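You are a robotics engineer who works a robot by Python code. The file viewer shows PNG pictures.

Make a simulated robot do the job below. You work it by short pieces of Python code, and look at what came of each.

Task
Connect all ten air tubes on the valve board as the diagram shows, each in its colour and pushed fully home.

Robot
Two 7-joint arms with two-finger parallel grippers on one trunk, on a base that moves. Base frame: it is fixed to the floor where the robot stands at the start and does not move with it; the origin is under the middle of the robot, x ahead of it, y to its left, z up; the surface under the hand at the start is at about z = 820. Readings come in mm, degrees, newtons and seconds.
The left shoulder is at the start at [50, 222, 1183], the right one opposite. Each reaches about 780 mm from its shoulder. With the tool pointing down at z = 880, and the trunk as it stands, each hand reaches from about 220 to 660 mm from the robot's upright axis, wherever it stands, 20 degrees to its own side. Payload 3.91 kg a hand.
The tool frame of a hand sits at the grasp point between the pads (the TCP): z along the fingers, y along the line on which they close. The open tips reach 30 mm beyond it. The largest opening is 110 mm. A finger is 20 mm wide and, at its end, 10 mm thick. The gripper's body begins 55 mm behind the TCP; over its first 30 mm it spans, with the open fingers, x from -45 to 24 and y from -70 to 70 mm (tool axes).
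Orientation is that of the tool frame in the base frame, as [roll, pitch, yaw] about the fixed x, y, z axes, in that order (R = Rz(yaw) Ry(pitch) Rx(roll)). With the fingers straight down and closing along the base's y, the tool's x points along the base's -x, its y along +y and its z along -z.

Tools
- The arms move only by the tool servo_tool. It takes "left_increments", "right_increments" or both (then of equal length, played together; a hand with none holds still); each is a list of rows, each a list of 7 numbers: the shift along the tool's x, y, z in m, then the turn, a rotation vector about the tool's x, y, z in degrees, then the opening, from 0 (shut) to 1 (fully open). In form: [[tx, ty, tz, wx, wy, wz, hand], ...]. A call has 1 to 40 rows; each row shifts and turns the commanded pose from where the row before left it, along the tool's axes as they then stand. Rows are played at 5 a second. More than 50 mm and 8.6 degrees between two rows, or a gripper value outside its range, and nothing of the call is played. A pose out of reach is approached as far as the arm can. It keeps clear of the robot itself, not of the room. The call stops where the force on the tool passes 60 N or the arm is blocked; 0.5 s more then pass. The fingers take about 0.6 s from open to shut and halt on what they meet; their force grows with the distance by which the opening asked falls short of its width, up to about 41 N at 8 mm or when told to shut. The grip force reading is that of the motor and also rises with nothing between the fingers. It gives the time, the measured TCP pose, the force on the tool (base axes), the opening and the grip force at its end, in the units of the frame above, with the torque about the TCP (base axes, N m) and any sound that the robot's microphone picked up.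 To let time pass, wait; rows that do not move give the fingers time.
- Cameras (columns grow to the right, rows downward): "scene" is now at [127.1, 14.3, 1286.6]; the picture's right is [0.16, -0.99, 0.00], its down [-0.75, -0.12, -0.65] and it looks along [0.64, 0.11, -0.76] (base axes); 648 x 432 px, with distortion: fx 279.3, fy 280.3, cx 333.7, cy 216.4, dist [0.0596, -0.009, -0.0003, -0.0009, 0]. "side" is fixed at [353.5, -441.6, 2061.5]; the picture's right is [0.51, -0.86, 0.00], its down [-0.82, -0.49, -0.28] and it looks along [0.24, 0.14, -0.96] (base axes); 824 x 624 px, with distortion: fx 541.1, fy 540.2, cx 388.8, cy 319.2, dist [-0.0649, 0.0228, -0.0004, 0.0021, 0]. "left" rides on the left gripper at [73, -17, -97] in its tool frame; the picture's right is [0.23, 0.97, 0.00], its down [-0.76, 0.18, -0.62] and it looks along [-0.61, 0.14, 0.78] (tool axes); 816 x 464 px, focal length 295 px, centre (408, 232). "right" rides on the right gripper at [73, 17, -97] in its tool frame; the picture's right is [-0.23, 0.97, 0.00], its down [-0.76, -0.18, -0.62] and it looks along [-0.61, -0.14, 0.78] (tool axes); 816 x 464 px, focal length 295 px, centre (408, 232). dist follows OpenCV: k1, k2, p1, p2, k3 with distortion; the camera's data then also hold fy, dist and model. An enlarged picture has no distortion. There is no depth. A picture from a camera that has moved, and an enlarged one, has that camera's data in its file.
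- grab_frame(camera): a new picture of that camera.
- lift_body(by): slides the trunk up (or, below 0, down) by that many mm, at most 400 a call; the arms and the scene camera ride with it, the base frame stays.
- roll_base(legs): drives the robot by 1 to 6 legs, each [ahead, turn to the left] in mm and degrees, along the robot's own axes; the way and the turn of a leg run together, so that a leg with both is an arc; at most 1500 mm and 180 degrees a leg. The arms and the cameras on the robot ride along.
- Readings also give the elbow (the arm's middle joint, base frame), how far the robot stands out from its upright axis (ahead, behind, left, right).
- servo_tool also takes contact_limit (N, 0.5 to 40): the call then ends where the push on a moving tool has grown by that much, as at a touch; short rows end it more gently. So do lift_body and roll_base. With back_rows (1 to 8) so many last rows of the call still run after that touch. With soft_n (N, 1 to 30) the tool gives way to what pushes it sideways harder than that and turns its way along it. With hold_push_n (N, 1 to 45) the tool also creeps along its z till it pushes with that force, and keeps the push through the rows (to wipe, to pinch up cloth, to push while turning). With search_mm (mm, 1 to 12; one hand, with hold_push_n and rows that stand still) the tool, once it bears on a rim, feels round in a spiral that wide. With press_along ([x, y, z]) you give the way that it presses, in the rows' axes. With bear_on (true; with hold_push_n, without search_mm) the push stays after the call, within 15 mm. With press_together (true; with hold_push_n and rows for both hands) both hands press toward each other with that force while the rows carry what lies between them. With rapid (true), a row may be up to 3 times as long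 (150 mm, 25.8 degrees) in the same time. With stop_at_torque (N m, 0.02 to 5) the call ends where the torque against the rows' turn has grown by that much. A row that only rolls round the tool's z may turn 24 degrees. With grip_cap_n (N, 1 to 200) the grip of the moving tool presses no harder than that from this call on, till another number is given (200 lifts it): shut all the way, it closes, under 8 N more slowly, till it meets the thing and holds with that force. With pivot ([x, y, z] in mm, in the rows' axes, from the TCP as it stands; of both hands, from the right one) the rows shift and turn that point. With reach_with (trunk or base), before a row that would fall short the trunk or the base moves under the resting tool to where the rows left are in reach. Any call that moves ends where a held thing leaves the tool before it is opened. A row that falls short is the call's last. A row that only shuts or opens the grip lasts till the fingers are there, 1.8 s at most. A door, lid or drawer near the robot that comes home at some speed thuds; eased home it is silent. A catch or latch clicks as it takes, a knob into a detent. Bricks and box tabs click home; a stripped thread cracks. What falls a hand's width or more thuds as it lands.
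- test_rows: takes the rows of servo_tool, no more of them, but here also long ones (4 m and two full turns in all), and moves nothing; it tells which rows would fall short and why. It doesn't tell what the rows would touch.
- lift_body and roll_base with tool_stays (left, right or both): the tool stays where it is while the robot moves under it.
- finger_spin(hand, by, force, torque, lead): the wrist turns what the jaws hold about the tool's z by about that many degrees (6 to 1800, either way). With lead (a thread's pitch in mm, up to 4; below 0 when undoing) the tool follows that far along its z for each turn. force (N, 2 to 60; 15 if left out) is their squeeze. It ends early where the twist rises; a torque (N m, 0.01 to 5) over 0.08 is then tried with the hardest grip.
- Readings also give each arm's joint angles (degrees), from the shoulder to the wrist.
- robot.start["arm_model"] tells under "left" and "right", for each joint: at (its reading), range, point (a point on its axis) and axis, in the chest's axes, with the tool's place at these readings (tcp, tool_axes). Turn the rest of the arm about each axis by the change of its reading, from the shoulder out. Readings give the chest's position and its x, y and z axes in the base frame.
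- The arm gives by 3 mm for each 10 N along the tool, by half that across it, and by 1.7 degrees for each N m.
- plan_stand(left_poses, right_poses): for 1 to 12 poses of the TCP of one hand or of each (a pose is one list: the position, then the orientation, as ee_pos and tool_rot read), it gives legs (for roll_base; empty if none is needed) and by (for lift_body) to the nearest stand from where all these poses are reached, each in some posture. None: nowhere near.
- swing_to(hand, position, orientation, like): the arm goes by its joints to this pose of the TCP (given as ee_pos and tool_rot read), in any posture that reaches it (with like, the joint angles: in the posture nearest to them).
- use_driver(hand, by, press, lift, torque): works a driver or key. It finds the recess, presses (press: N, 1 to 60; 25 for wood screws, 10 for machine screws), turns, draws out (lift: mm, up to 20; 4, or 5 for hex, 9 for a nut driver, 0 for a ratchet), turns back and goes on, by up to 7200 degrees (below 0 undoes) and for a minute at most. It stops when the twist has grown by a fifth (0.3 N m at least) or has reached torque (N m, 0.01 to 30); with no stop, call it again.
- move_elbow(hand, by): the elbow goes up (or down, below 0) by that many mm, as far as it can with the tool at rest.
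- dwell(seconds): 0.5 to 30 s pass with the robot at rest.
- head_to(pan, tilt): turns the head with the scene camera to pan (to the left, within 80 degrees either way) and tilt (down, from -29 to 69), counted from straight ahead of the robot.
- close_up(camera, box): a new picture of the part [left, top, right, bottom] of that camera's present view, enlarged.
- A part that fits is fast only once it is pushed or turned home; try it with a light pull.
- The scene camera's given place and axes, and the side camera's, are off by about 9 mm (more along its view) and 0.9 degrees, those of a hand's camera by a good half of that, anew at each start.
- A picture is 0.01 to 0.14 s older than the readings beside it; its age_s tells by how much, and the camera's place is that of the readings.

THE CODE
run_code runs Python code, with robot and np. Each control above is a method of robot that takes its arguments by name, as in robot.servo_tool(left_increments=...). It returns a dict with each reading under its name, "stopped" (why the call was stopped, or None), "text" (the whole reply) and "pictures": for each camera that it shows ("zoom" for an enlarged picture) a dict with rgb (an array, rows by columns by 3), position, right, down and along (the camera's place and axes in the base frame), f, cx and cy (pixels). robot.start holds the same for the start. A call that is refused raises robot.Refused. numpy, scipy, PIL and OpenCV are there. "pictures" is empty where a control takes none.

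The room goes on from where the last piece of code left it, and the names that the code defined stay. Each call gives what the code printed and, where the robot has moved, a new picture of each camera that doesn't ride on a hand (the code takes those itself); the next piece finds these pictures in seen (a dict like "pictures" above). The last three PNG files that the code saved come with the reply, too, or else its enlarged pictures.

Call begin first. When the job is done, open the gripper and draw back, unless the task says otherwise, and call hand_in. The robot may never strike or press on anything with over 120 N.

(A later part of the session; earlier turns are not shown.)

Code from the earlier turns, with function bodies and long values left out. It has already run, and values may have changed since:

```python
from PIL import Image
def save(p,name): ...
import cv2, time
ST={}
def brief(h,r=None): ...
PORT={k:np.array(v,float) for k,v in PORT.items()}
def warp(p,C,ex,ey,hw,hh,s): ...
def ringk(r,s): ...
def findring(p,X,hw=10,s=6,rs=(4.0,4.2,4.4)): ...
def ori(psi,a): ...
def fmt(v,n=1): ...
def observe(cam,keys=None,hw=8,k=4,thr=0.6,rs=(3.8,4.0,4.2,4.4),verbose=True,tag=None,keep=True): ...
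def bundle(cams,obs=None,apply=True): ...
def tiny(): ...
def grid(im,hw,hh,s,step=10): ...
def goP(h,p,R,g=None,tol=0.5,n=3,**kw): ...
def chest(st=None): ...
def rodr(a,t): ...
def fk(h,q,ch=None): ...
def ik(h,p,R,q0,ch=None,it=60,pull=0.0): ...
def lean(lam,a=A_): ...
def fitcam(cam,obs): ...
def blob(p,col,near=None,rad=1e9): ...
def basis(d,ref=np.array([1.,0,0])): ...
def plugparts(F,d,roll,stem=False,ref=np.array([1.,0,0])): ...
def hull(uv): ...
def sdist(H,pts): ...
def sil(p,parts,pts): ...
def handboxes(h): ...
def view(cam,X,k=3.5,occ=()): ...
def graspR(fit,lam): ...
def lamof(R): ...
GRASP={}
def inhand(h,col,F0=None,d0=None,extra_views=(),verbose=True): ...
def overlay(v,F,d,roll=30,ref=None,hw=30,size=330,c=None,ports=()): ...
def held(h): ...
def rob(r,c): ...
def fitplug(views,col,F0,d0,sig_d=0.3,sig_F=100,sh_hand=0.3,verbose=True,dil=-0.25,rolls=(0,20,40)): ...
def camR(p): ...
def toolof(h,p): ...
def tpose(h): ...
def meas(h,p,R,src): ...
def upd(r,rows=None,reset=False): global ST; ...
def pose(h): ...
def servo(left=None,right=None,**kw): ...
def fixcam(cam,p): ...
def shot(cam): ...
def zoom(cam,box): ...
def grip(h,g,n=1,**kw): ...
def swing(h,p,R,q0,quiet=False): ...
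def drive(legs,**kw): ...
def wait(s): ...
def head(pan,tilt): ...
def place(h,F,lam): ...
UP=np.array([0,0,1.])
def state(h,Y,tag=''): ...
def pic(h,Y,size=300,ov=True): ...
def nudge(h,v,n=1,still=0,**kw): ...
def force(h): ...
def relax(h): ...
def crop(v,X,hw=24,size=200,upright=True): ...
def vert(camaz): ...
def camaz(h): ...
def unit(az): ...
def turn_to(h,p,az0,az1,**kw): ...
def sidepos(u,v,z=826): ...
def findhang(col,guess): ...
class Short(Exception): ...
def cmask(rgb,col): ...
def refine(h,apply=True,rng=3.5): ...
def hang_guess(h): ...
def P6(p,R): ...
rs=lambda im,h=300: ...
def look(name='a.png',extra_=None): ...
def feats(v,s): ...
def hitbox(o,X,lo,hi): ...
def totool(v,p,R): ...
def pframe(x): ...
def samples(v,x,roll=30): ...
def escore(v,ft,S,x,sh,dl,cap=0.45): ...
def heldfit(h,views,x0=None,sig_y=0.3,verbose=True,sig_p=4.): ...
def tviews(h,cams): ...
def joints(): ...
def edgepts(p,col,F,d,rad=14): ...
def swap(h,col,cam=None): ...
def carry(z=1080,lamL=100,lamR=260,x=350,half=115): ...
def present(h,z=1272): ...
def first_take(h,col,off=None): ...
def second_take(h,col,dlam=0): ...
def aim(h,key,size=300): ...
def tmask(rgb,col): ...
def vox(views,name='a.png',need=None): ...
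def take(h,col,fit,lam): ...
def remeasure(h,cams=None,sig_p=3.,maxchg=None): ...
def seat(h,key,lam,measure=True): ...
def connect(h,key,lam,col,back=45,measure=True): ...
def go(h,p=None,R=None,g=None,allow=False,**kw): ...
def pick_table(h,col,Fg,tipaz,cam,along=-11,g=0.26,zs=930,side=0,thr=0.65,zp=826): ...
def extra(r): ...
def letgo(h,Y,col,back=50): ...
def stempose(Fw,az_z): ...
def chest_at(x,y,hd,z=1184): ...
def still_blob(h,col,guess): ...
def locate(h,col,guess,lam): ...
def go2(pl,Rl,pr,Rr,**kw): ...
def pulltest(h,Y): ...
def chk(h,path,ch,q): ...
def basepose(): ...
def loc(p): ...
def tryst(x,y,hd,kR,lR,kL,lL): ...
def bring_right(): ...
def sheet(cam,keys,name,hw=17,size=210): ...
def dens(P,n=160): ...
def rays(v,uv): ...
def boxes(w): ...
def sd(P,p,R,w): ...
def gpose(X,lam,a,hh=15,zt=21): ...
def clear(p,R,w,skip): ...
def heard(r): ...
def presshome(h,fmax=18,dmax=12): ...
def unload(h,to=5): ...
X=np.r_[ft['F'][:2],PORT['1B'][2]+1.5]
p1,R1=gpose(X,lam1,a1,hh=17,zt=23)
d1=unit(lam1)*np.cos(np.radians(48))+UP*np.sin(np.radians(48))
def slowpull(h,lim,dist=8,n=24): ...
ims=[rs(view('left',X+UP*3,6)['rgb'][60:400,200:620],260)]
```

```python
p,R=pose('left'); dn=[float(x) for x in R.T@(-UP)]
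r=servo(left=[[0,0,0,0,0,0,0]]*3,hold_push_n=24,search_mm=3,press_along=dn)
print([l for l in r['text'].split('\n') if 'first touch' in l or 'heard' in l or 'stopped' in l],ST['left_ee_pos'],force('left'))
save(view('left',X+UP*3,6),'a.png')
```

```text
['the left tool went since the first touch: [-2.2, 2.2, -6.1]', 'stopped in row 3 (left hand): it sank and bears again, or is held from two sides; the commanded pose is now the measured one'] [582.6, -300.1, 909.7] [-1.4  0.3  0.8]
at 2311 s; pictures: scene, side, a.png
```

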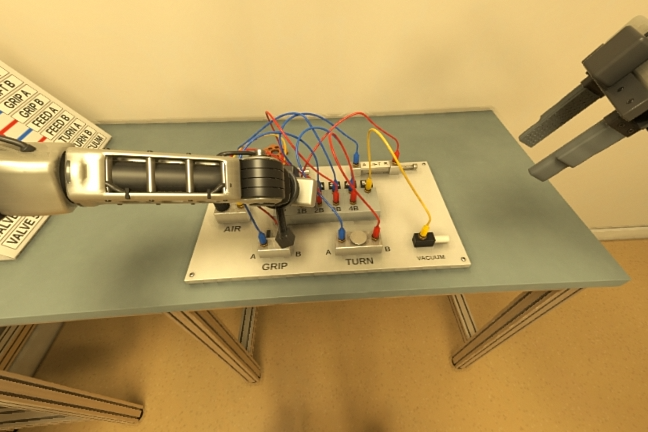

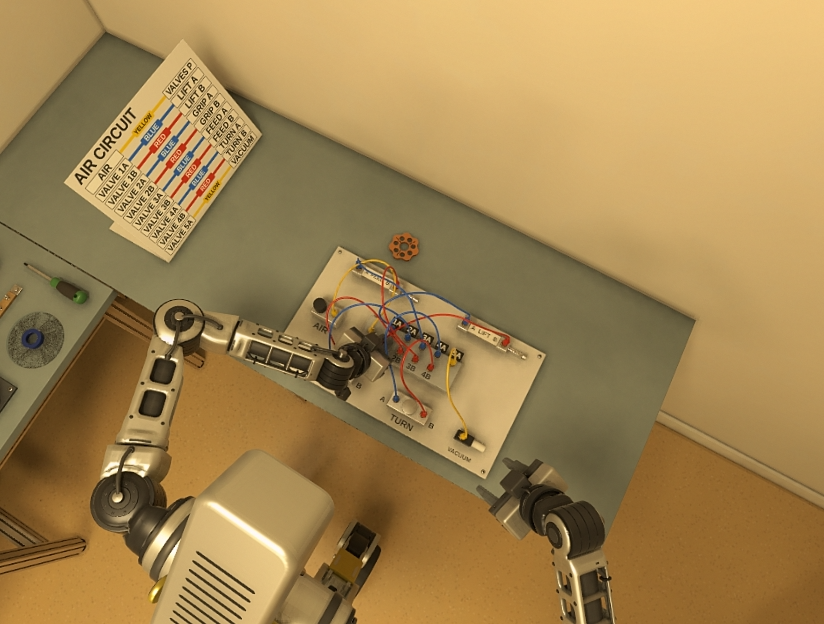

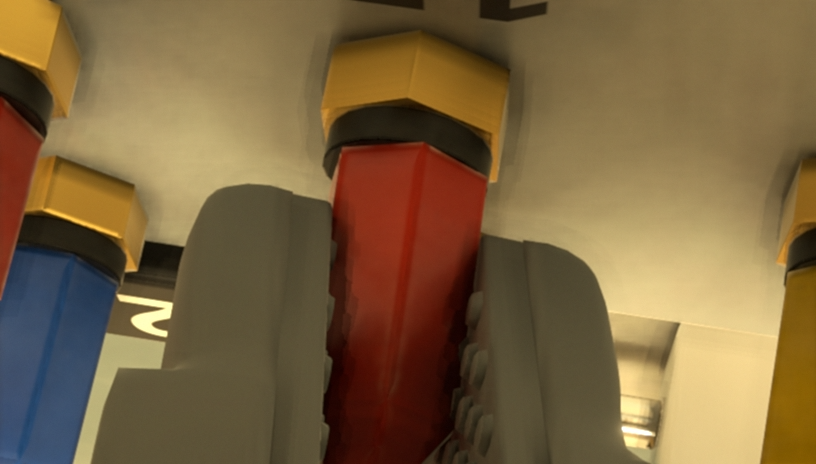

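```python
z0=ST['left_ee_pos'][2]; relax('left'); pin=np.array(ST['left_ee_pos'],float); print(pin,force('left'))
for i in range(16):
    F=force('left'); r=nudge('left',np.array([F[0]*.08,F[1]*.08,1.5]),n=3,still=2); z=ST['left_ee_pos'][2]; print(ST['left_mean force'],ST['left_ee_pos'],heard(r))
    if z>z0+13: break
save(view('left',X+UP*6,6),'a.png')
```

```text
[ 582.6 -300.1  909.7] [-2.6  0.5  2.6]
[-2.49, -0.08, -0.07] [582.6, -300.1, 909.7] []
[-2.53, 0.02, -4.23] [582.8, -300.1, 909.8] []
[-2.69, -0.97, -6.63] [582.9, -300.1, 909.8] []
[-1.58, -0.83, -9.78] [582.3, -299.2, 909.6] []
[-2.89, 1.01, -9.23] [583.0, -299.0, 912.8] []
[-4.2, 2.25, -3.09] [581.5, -299.0, 918.0] []
[0.74, -0.11, 1.55] [583.5, -299.8, 920.2] ['heard: pop']
[-0.43, 0.94, 0.67] [581.0, -299.1, 918.7] []
[-1.89, 1.13, 0.22] [581.3, -299.0, 918.5] []
[-2.51, 1.49, -0.72] [582.8, -298.8, 919.9] []
[-0.05, -0.04, -0.15] [582.0, -299.1, 922.3] []
[0.03, -0.01, -0.1] [582.5, -298.7, 923.6] []
at 2326 s; pictures: scene, side, a.png
```

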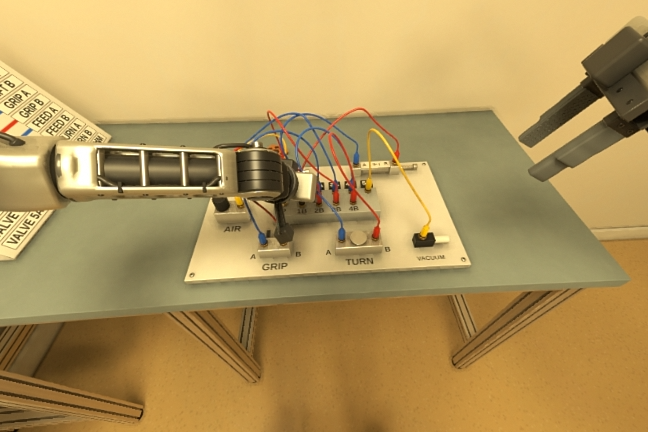

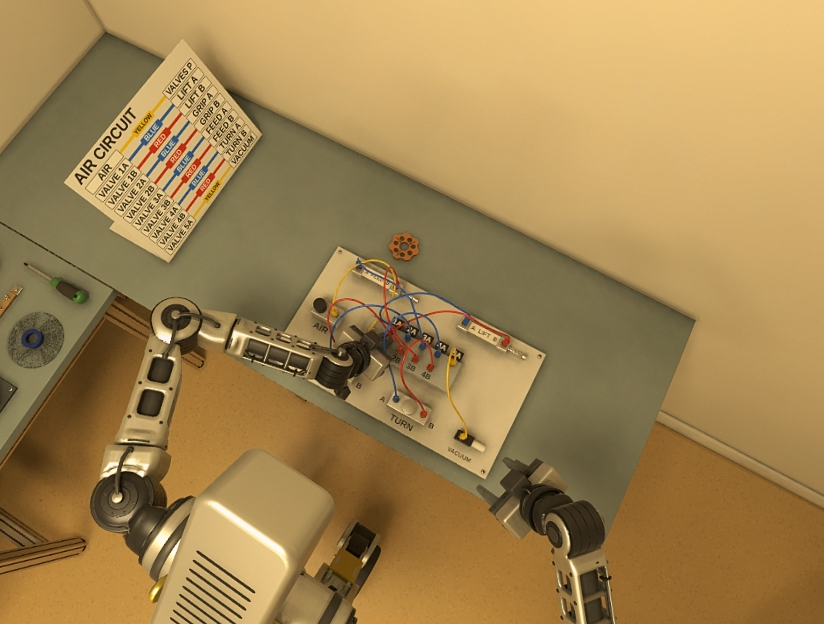

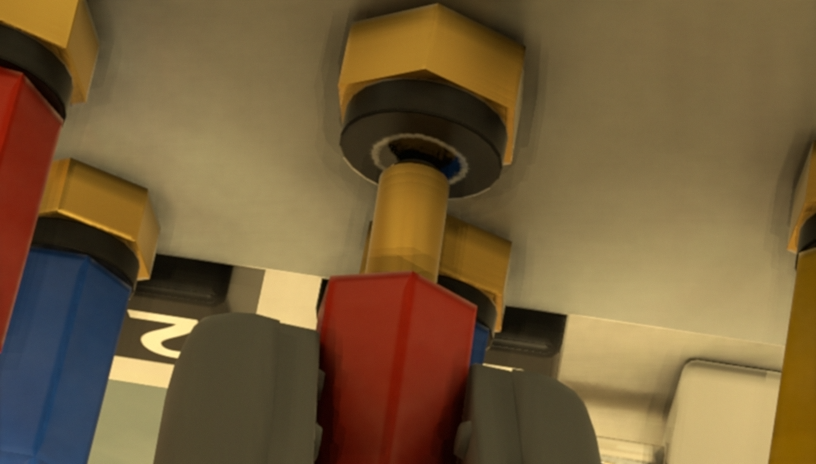

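```python
h='left'; wait(0.5); shot(h); p,R=pose(h)
Fw=np.r_[X[:2],PORT['1B'][2]+14]; GRASP[h]=(R.T@(Fw-p),R.T@(-UP)); print(fmt(GRASP[h][0]),fmt(GRASP[h][1],2))
GRASP[h][0][1]=0; GRASP[h][1][1]=0
i0=remeasure(h,sig_p=1.5)
go(h,*place(h,PORT['1B']+UP*19,170),step=3,contact_limit=4)
sc,Y,i1=aim(h,'1B',200)
go(h,*place(h,Y+UP*14,170),step=3)
sc2,Y2,i2=aim(h,'1B',200); print(ST['left_ee_pos'])
Image.fromarray(np.hstack([i0,i1,i2])).save('a.png')
```

```text
[9.5, -0.0, 36.0] [0.63, 0.04, 0.78]
held left [9.6, 0.1, 34.6] a 37.5 change [0.1, 0.1, -1.5] -1.3 [0.33]
1B ring 0.88 off [-0.1, -0.2, -0.1] tip-ring [0.2, 0.4, 6.1]
1B ring 0.49 off [-0.2, 0.6, -0.4] tip-ring [-0.1, -1.1, 1.4]
[582.6, -302.2, 923.4]
at 2328 s; pictures: scene, side, a.png
```

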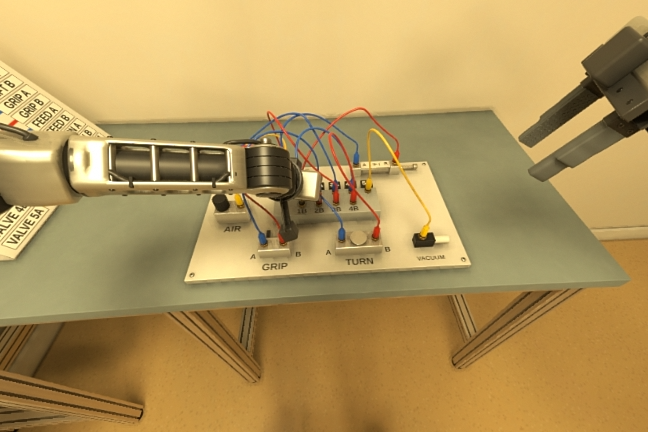

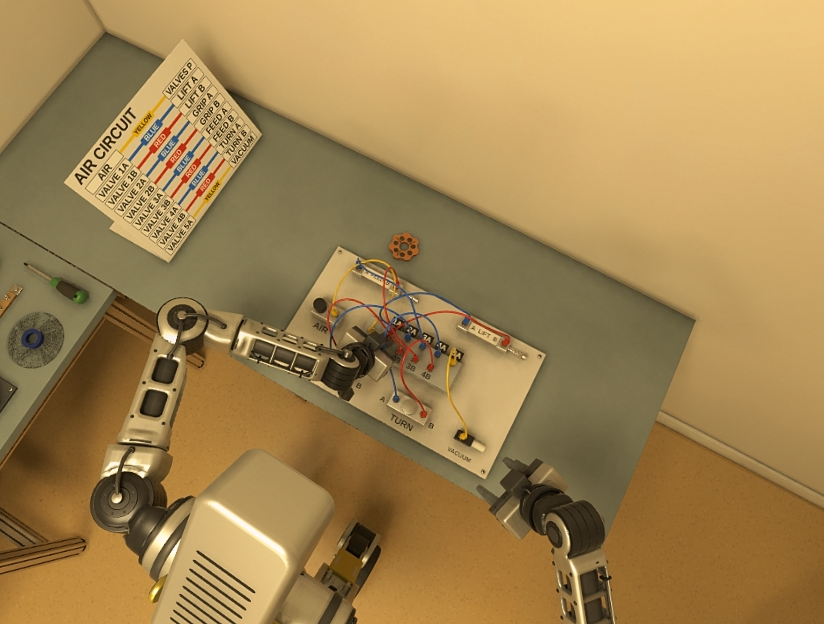

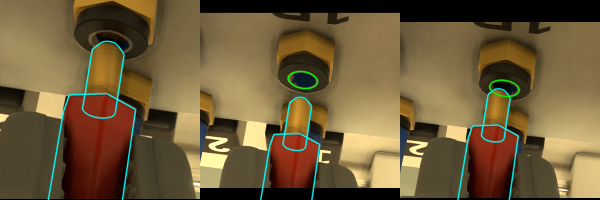

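```python
nudge(h,[0,0.5,0],still=1)
for i in range(30):
    F=np.array(ST['left_mean force'] if i else [0,0,0.]); z=ST['left_ee_pos'][2]
    r=nudge(h,np.array([F[0]*.08,F[1]*.08,-(1.5 if z>914.5 else 0.7)]),n=2,still=2); F=np.array(ST['left_mean force']); z=ST['left_ee_pos'][2]; print(F,ST['left_ee_pos'],heard(r))
    if (z>918 and F[2]>9) or F[2]>19: break
save(view('left',X+UP*3,6),'a.png')
```

```text
[-0.3  0.2  0.5] [582.2, -301.6, 921.0] []
[-1.8  0.1  1.9] [582.7, -300.9, 920.6] []
[-2.9  1.5  2.5] [582.1, -300.9, 918.9] []
[-2.9  0.8  4.2] [583.3, -301.7, 918.2] []
[-2.7  0.4  3.2] [582.8, -301.6, 916.0] []
[-1.8  0.6  4.2] [583.3, -300.8, 915.9] []
[-1.6  1.3  5.6] [581.7, -301.2, 915.1] []
[-2.1  1.   7.7] [581.8, -301.8, 913.4] []
[-1.9  1.4  7.9] [581.8, -301.8, 913.4] []
[-0.5  1.4  8. ] [581.6, -301.8, 913.2] []
[-0.3  1.6  8.8] [582.4, -301.2, 913.2] []
[-0.1  1.4 11.1] [582.4, -301.2, 912.7] []
[-1.9  0.6 11. ] [581.7, -301.1, 912.7] []
[-2.5 -0.1 11.4] [581.7, -301.1, 912.7] []
[-2.5  1.5  9.3] [582.9, -300.8, 910.5] ['heard: snap']
[-0.8  1.4  9.4] [582.8, -300.8, 910.0] []
[-0.8 -0.1  8.9] [581.8, -300.2, 909.9] []
[-1.4  1.4 10.8] [582.1, -301.5, 909.8] []
[-1.4  1.7 11.2] [582.1, -301.5, 909.8] []
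[-1.3  0.9 12.3] [582.1, -301.4, 909.8] []
[-1.6  0.8 12.4] [582.1, -301.4, 909.8] []
[ 0.1  0.  12.1] [582.0, -301.4, 909.7] []
[-0.1  0.3 13.6] [581.9, -301.3, 909.7] []
[ 0.1  1.  15.6] [581.9, -301.3, 909.7] []
[-1.   1.1 17.1] [581.8, -301.3, 909.7] []
[-0.3  0.9 17.2] [581.8, -301.4, 909.7] []
[-3.2  1.3 19.1] [581.9, -301.4, 909.7] []
at 2352 s; pictures: scene, side, a.png
```

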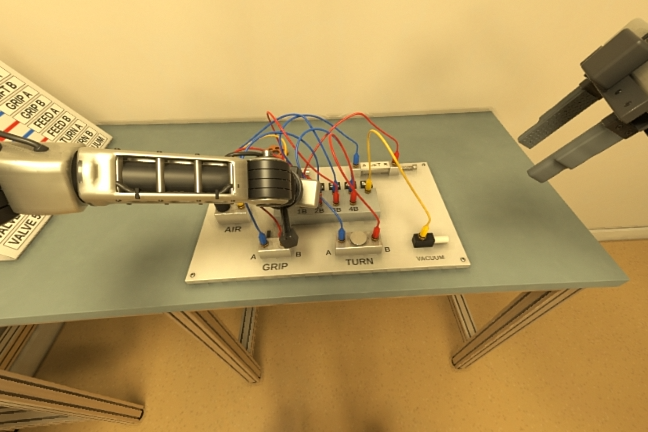

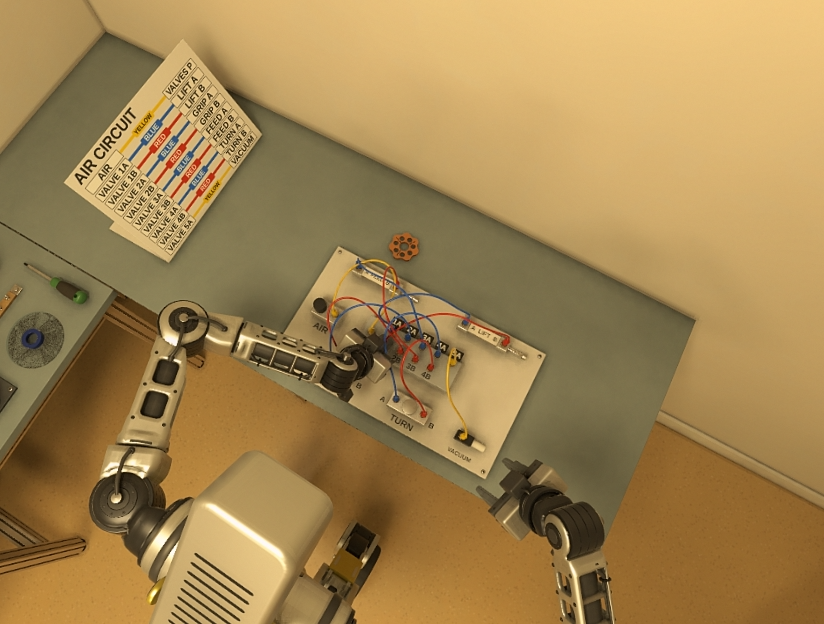

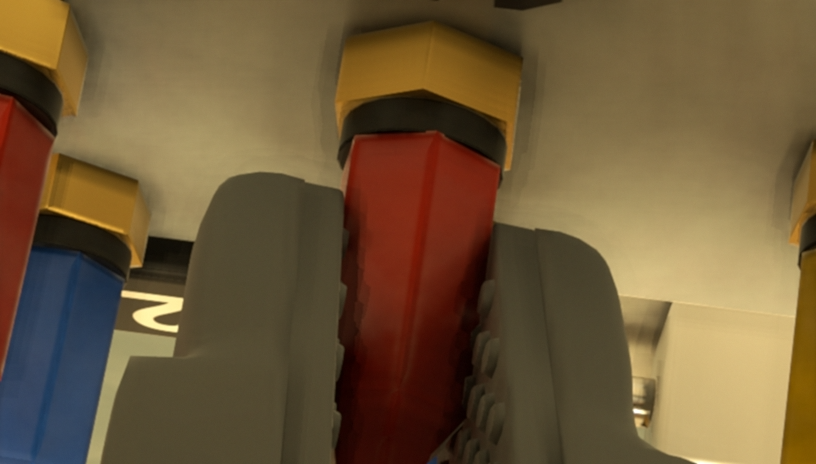

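```python
unload(h,to=6); print(ST['left_ee_pos'])
grip(h,0.2); wait(0.5); shot(h); brief(h)
p,R=pose(h); Yl=PORT['1B']; off=((Yl+UP*15-p)@R)[1]; print('lateral',off)
go(h,p+d1*14+R[:,1]*off*0.7,R,step=3,contact_limit=3)
go(h,p1+d1*38,R1,step=4,astep=2,contact_limit=3)
pb,Rb=gpose(PORT['1B']+UP*1.5,162,33,hh=17,zt=23); db=unit(182)*np.cos(np.radians(52))+UP*np.sin(np.radians(52))
go(h,pb+db*62,Rb,step=4,astep=2,contact_limit=3); brief(h)
look(extra_=rs(view('left',PORT['1B']+UP*12,2.5)['rgb'],300))
```

```text
unloaded [0.6, -1.0, 8.0]
[582.1, -301.3, 909.7]
left pos [582.2, -301.4, 910.0] rot [-179.7, 38.1, 169.8] F [-0.3, 0.1, 0.0] w 21.6 gf 0.0 stop None
lateral 0.2874679058678619
left pos [545.9, -301.7, 961.3] rot [-179.7, 32.8, 162.3] F [-0.4, 0.8, 0.2] w 21.6 gf 0.0 stop None
at 2364 s; pictures: scene, side, a.png
```

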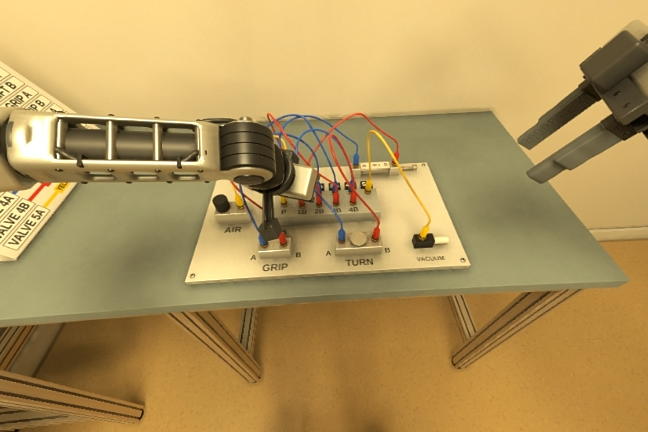

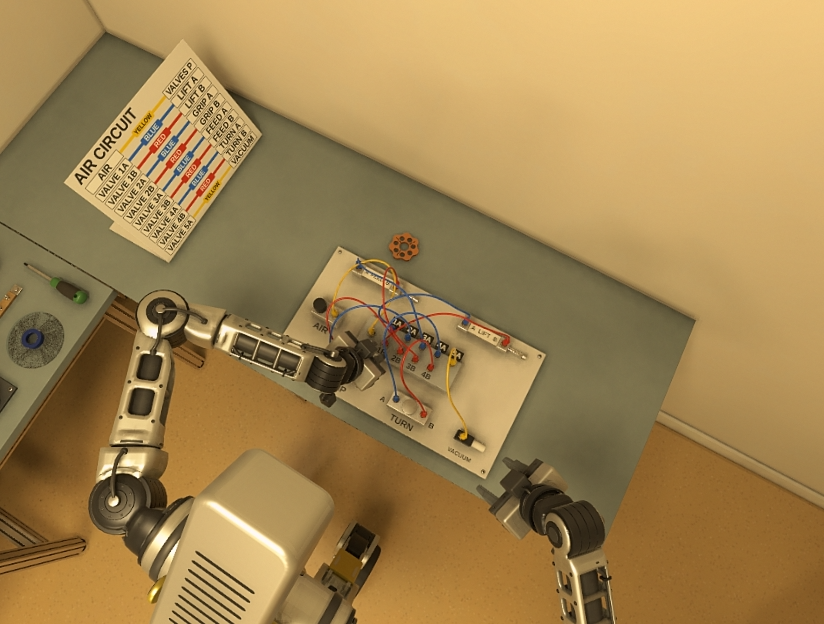

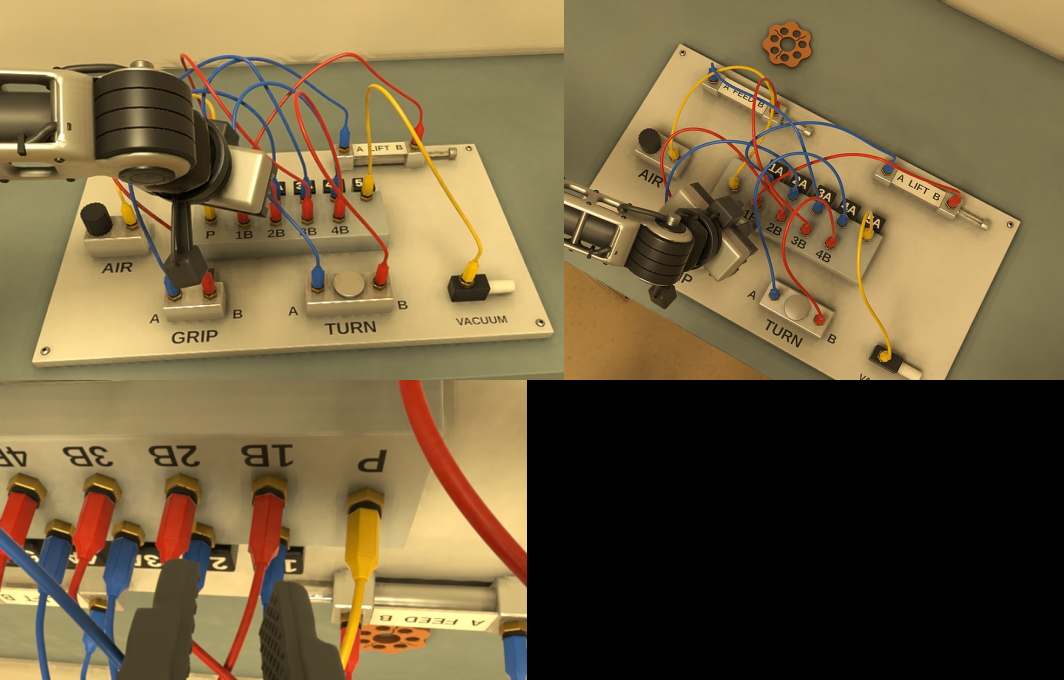

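```python
go(h,pb+db*140,Rb,step=6,contact_limit=3)
go(h,[435,-330,1040],lean(172,35),step=10,astep=3,contact_limit=4)
drive([[-125,0]])
go(h,[405,-330,895],lean(180,50),g=0.8,step=10,astep=3,contact_limit=5)
def losq(cam,p,R,k,w=88):
    Xk=PORT[k]+UP*1; t=np.linspace(0.12,0.96,90)[:,None]; L=cam+(Xk-cam)*t; fr=np.linalg.norm(Xk-cam)/np.linalg.norm(L-cam,axis=1)
    Q=(L-p)@R; m=1e9
    for c,e in boxes(w)[:4]:
        d=np.abs(Q-c)-e; m=min(m,((np.linalg.norm(np.maximum(d,0),axis=1)+np.minimum(d.max(1),0))*fr).min())
    for j,Xj in PORT.items():
        if j!=k and Xj[0]<Xk[0]-10:
            s=(Xj[0]-cam[0])/(Xk[0]-cam[0]); yl=cam[1]+s*(Xk[1]-cam[1]); m=min(m,(abs(yl-Xj[1])-7.5)/s)
    ang=abs(np.degrees(np.arctan2(Xk[1]-cam[1],Xk[0]-cam[0]))); return min(m,11)-ang*0.03-(100 if ang>42 else 0)
ys=np.arange(-480,-149,15); Rv=lean(180,50); best={}
for k in PORT:
    sc=[losq(np.array([405,y,890.])+Rv@[73,-17,-97],np.array([405,y,890.]),Rv,k) for y in ys]; best[k]=(int(ys[np.argmax(sc)]),round(max(sc),1))
print(best)
def survey():
    G={}
    for y in sorted({b[0] for b in best.values()}):
        go(h,[405,y,890],Rv,step=10,contact_limit=5); wait(0.5)
        for k,b in best.items():
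            if b[0]==y:
                Xk=PORT[k]+UP*1; c=crop(view(h,Xk,6),Xk,10,240).copy(); cv2.putText(c,k,(4,20),0,0.7,(255,255,255),2); G[k]=c
    ims=[G[k] for k in PORT]; Image.fromarray(np.vstack([np.hstack(ims[i:i+5]) for i in range(0,20,5)])).save('a.png'); return G
G=survey(); joints()
```

```text
base [-66.2, -352.0, -1.5] None
{'AIR': (-150, np.float64(11.0)), 'P': (-210, np.float64(10.8)), '1B': (-285, np.float64(11.0)), '2B': (-330, np.float64(11.0)), '3B': (-330, np.float64(10.8)), '4B': (-405, np.float64(11.0)), '1A': (-420, np.float64(4.6)), '2A': (-165, np.float64(2.6)), '3A': (-180, np.float64(10.2)), '4A': (-225, np.float64(10.2)), '5A': (-480, np.float64(10.8)), 'GA': (-210, np.float64(10.9)), 'GB': (-255, np.float64(11.0)), 'TA': (-375, np.float64(11.0)), 'TB': (-435, np.float64(11.0)), 'VAC': (-435, np.float64(10.3)), 'FA': (-255, np.float64(10.6)), 'FB': (-165, np.float64(10.7)), 'LA': (-420, np.float64(11.0)), 'LB': (-480, np.float64(10.9))}
qL [79.0, 52.0, -120.0, 119.0, 6.0, -63.0, 106.0] qR [98.0, 74.0, -80.0, 115.0, 114.0, -84.0, -33.0]
at 2412 s; pictures: scene, side, a.png
```

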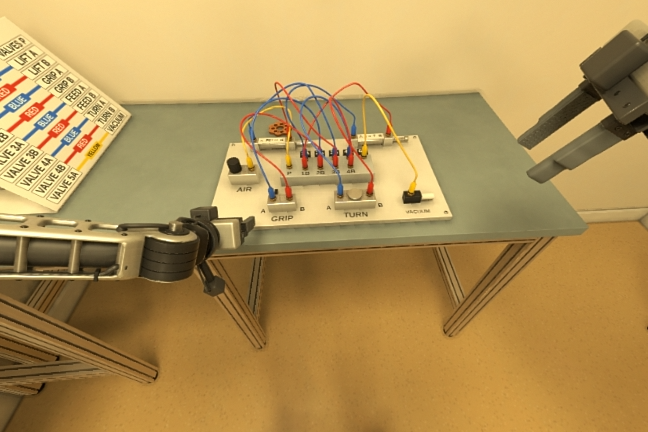

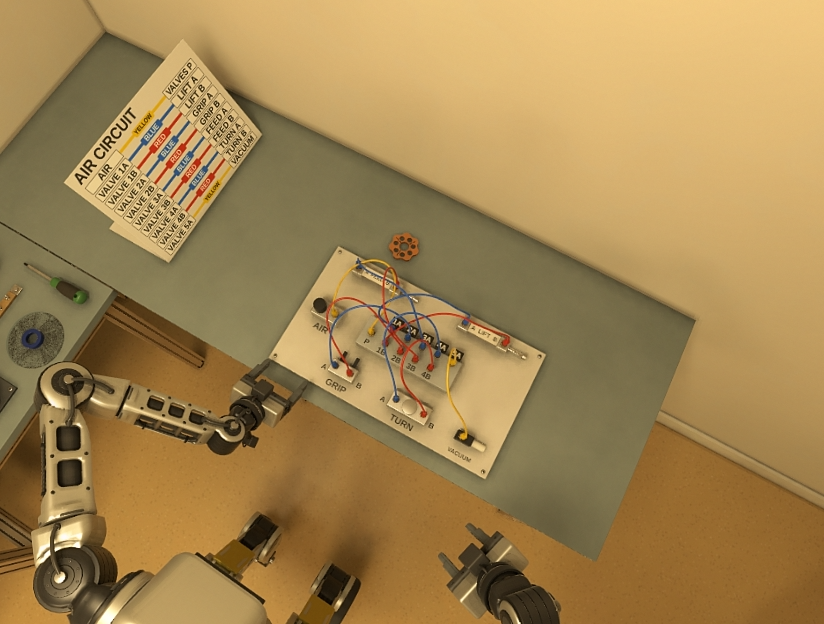

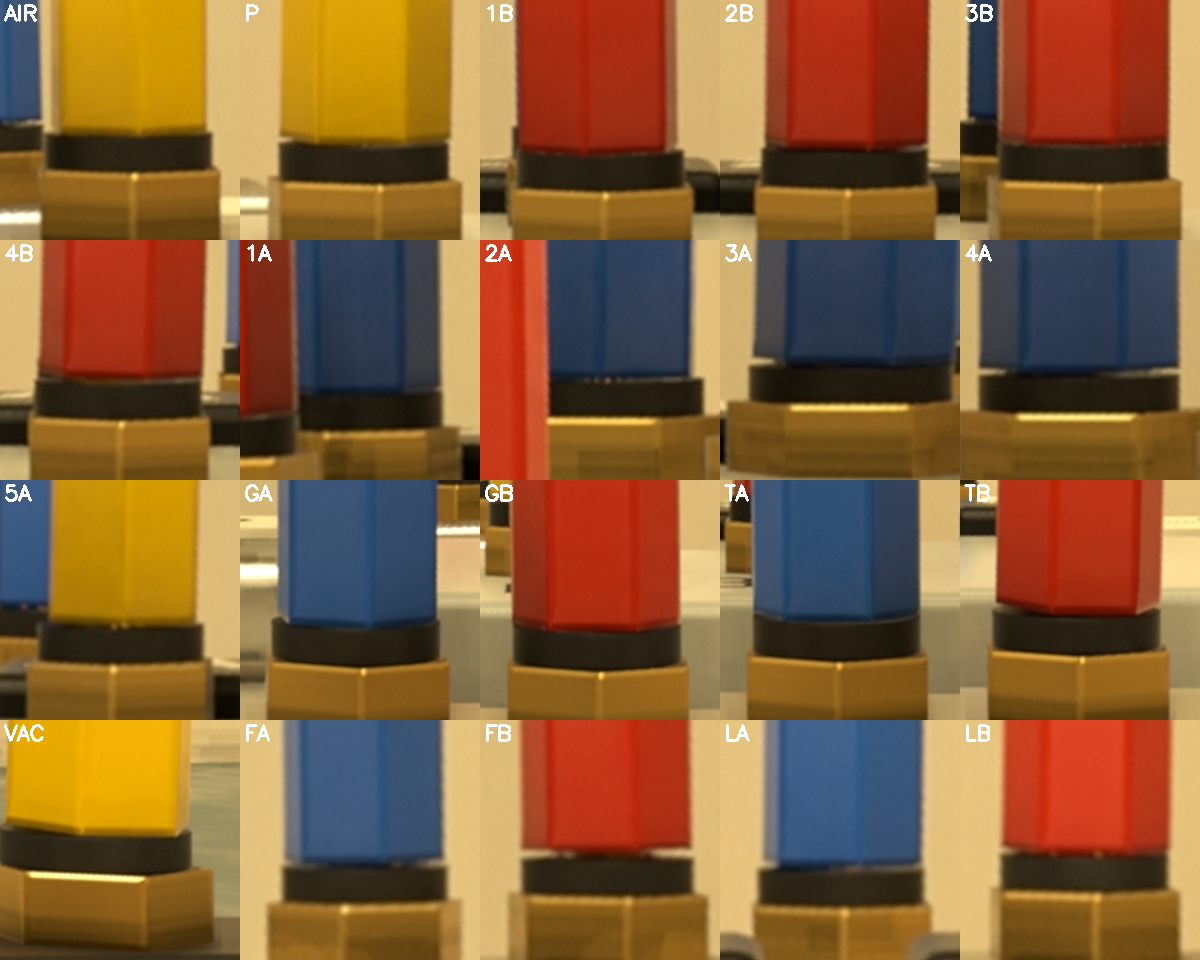

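```python
go(h,[385,-170,1000],lean(165,38),g=0.22,step=12,astep=4,contact_limit=5)
go(h,loc([400,125,1150]),lean(105,30),step=15,astep=4)
go('right',loc([400,-200,1150]),lean(255,25),step=15,astep=4)
drive([[0,6],[259,0],[0,-32.5]]); head(10,55); joints()
go(h,[700,-240,1150],lean(65),step=15,astep=4,contact_limit=6)
go(h,[775,-245,1110],lean(35),step=12,astep=4,contact_limit=5)
go(h,[790,-246,1040],lean(15),step=10,astep=4,contact_limit=4)
go(h,[786,-246,965],lean(10),step=8,astep=3,contact_limit=3)
go(h,[778,-247,918],lean(10),step=6,astep=3,contact_limit=3); joints(); brief(h)
ft=fitplug([view(h,PORT['FB']+UP*11,4,(h,))],'red',PORT['FB']+UP*0.8,-UP,sig_d=0.02,sig_F=1.0); Ft=(ft['F']-pose(h)[0])@pose(h)[1]; print('tool',fmt(Ft))
look(extra_=np.hstack([rs(ft['im'],300),rs(view(h,PORT['FB']+UP*12,2.5)['rgb'],300)]))
```

```text
base [190.6, -331.3, -28.4] None
qL [123.0, 53.0, -104.0, 114.0, 121.0, -65.0, -15.0] qR [102.0, 64.0, -78.0, 112.0, 115.0, -87.0, -25.0]
qL [87.0, 44.0, -110.0, 50.0, 123.0, -95.0, -140.0] qR [103.0, 64.0, -78.0, 111.0, 115.0, -87.0, -25.0]
left pos [778.4, -248.4, 919.5] rot [180.0, 29.8, 9.8] F [-0.2, 0.9, 0.2] w 23.6 gf 0.0 stop None
fit F [728.6, -255.7, 871.5] d [-0.003, -0.001, -1.0] roll 49 [(171, 1.0, [-0.1, 0.1, -0.2])]
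tool [-19.8, -0.9, 65.9]
at 2449 s; pictures: scene, side, a.png
```

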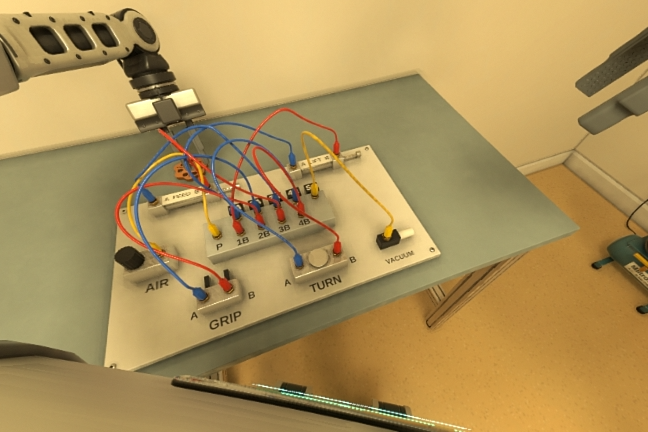

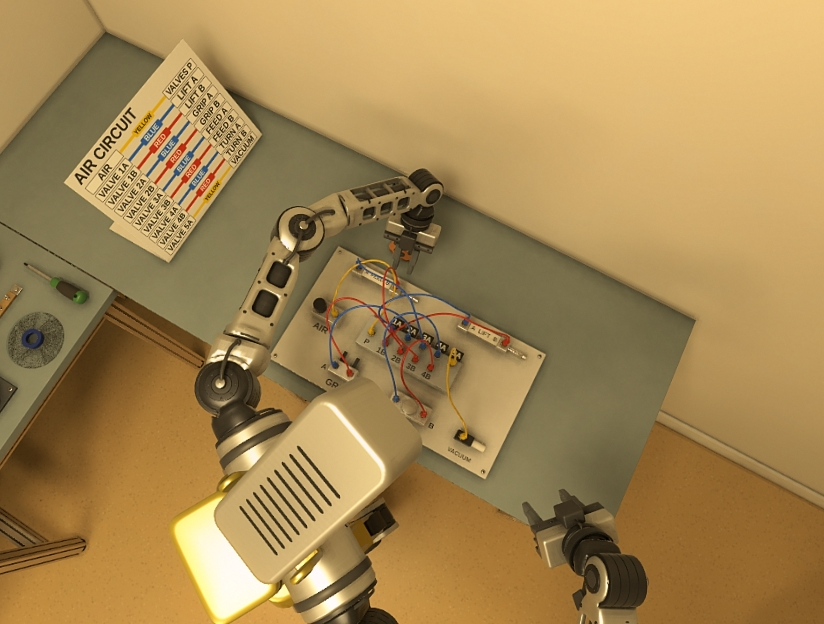

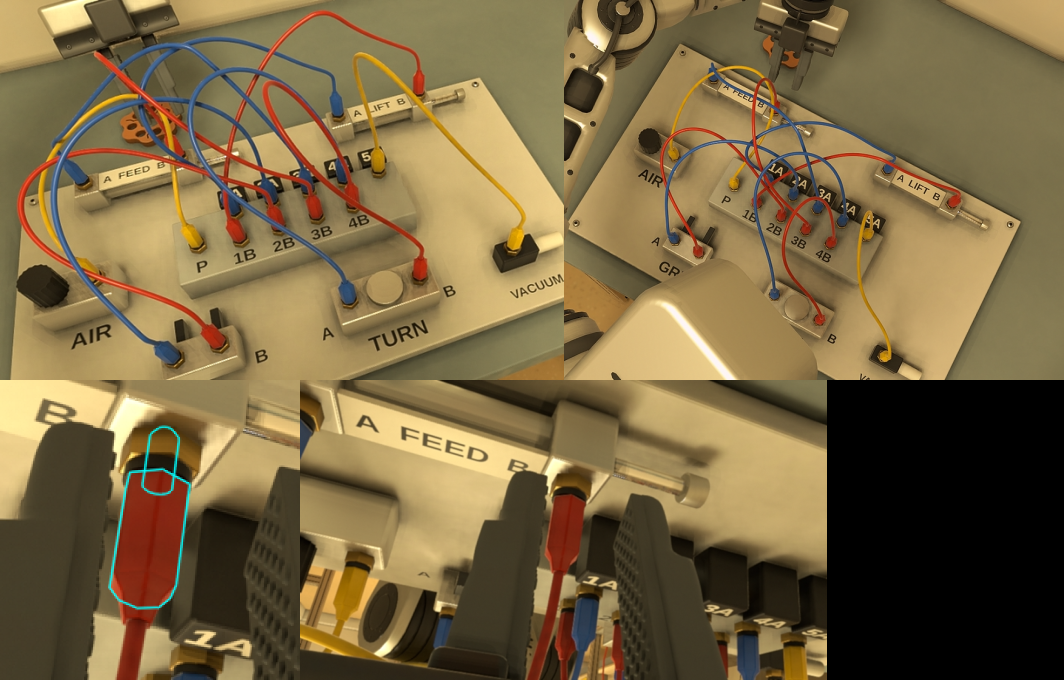

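```python
X=np.r_[ft['F'][:2],PORT['FB'][2]]
pF,RF=gpose(X,11,33,hh=16,zt=22); dF=unit(11)*np.cos(np.radians(12))+UP*np.sin(np.radians(12))
go(h,pF+dF*9,RF,step=5,astep=2,contact_limit=3)
ft=fitplug([view(h,X+UP*11,4,(h,))],'red',X+UP*0.8,-UP,sig_d=0.02,sig_F=1.0); Ft=(ft['F']-pose(h)[0])@pose(h)[1]; print('tool',fmt(Ft))
go(h,pF+RF[:,1]*Ft[1],RF,step=4,contact_limit=3)
grip(h,0); print(ST['left_gripper_width'],force(h),ST['left_ee_pos'])
for i in range(14):
    F=force(h); r=nudge(h,np.array([F[0]*.08,F[1]*.08,-(1.5 if F[2]<12 else 0.9)]),n=2,still=2); F=np.array(ST['left_mean force']); print(F,ST['left_ee_pos'],heard(r))
    if F[2]>18: break
unload(h,to=7); print(ST['left_ee_pos'])
grip(h,0.22); wait(0.5); shot(h)
p,R=pose(h); go(h,p+unit(11)*25+UP*3,R,step=5,contact_limit=3); go(h,p+unit(11)*45+UP*14,R,step=6,contact_limit=3)
look(extra_=crop(view(h,X+UP*4,6),X+UP*4,12,300)); joints()
```

```text
fit F [728.6, -255.5, 871.9] d [0.001, 0.001, -1.0] roll 47 [(157, 0.95, [0.0, 0.0, -0.3])]
tool [2.3, 0.0, 40.6]
11.0 [-1.7  1.5  1.6] [741.7, -253.6, 904.6]
[-0.3  2.   3. ] [741.7, -253.6, 904.6] []
[-0.8  1.8  6.7] [741.7, -253.5, 904.5] []
[-2.2  0.9  8.6] [741.8, -253.3, 904.5] []
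[-1.7  2.5 11.9] [741.8, -253.3, 904.2] []
[-2.2  1.7 14.5] [741.9, -253.3, 904.2] []
[-2.8  2.  14.4] [741.9, -253.3, 904.2] []
[-0.9  2.1 16. ] [741.8, -253.2, 904.2] []
[-1.5  2.  18.6] [741.8, -253.1, 904.2] []
unloaded [0.5, 0.2, 8.4]
[741.6, -253.1, 904.2]
qL [84.0, 41.0, -106.0, 40.0, 123.0, -100.0, -143.0] qR [103.0, 64.0, -78.0, 111.0, 115.0, -87.0, -25.0]
at 2469 s; pictures: scene, side, a.png
```

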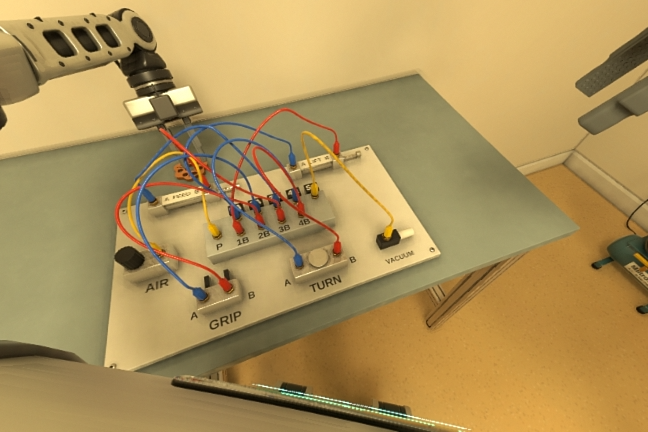

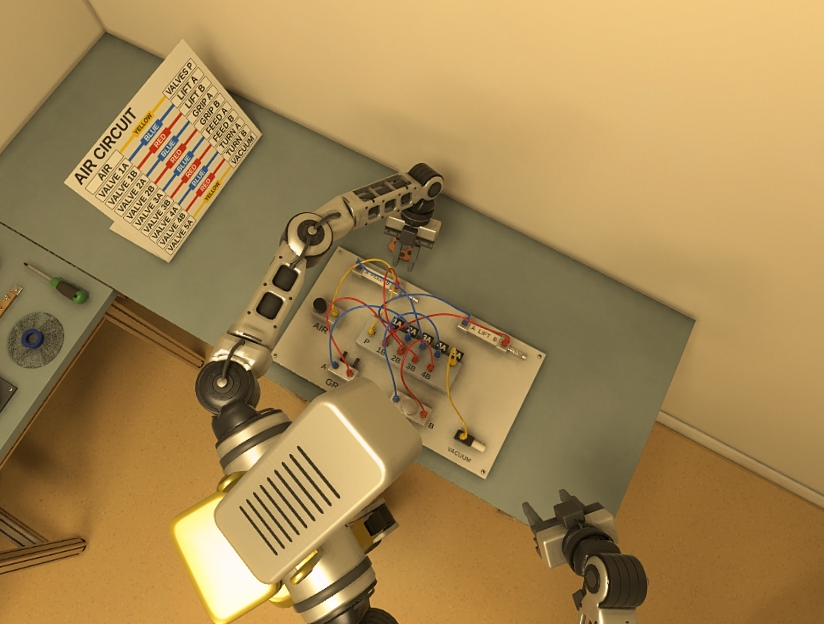

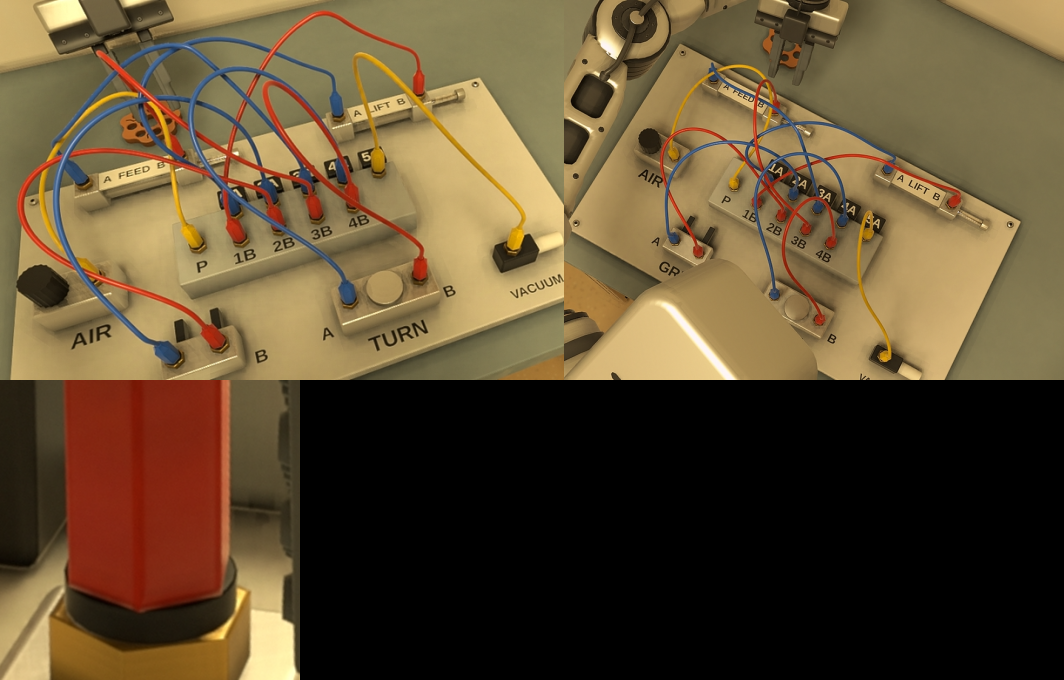

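```python
p,R=pose(h)
go(h,p+[4,0,50],lean(11),step=8,contact_limit=3)
go(h,p+[6,0,130],lean(15),step=10,contact_limit=3)
go(h,[775,-240,1115],lean(35),step=12,astep=4,contact_limit=4)
go(h,[690,-250,1160],lean(65),step=15,astep=4,contact_limit=5)
go(h,loc([400,125,1160]),lean(80),step=15,astep=4,contact_limit=6)
drive([[0,33],[-258,0],[0,-4.5]]); head(0,50)
go(h,[385,-300,1040],lean(160,38),g=0.8,step=15,astep=4,contact_limit=6)
go(h,[405,-330,895],lean(180,50),step=10,astep=3,contact_limit=5)
G=survey()
go(h,[370,-170,1000],lean(160,35),step=12,astep=4,contact_limit=5)
go(h,[300,-150,1120],lean(110,25),g=1.0,step=15,astep=4)
go('right',[300,-560,1120],lean(250,25),g=1.0,step=15,astep=4)
d=zoom('side',[55,30,275,270])['rgb']; t=view('side',np.array([620,-355,930.]),3.1)['rgb']
Image.fromarray(np.hstack([rs(d,600),rs(t,600)])).save('b.png')
Image.fromarray(np.hstack([rs(robot.start['pictures']['side']['rgb'],520),rs(shot('side')['rgb'],520)])).save('c.png')
```

```text
base [-66.6, -352.9, 0.4] None
at 2550 s; pictures: scene, side, a.png, b.png, c.png
```

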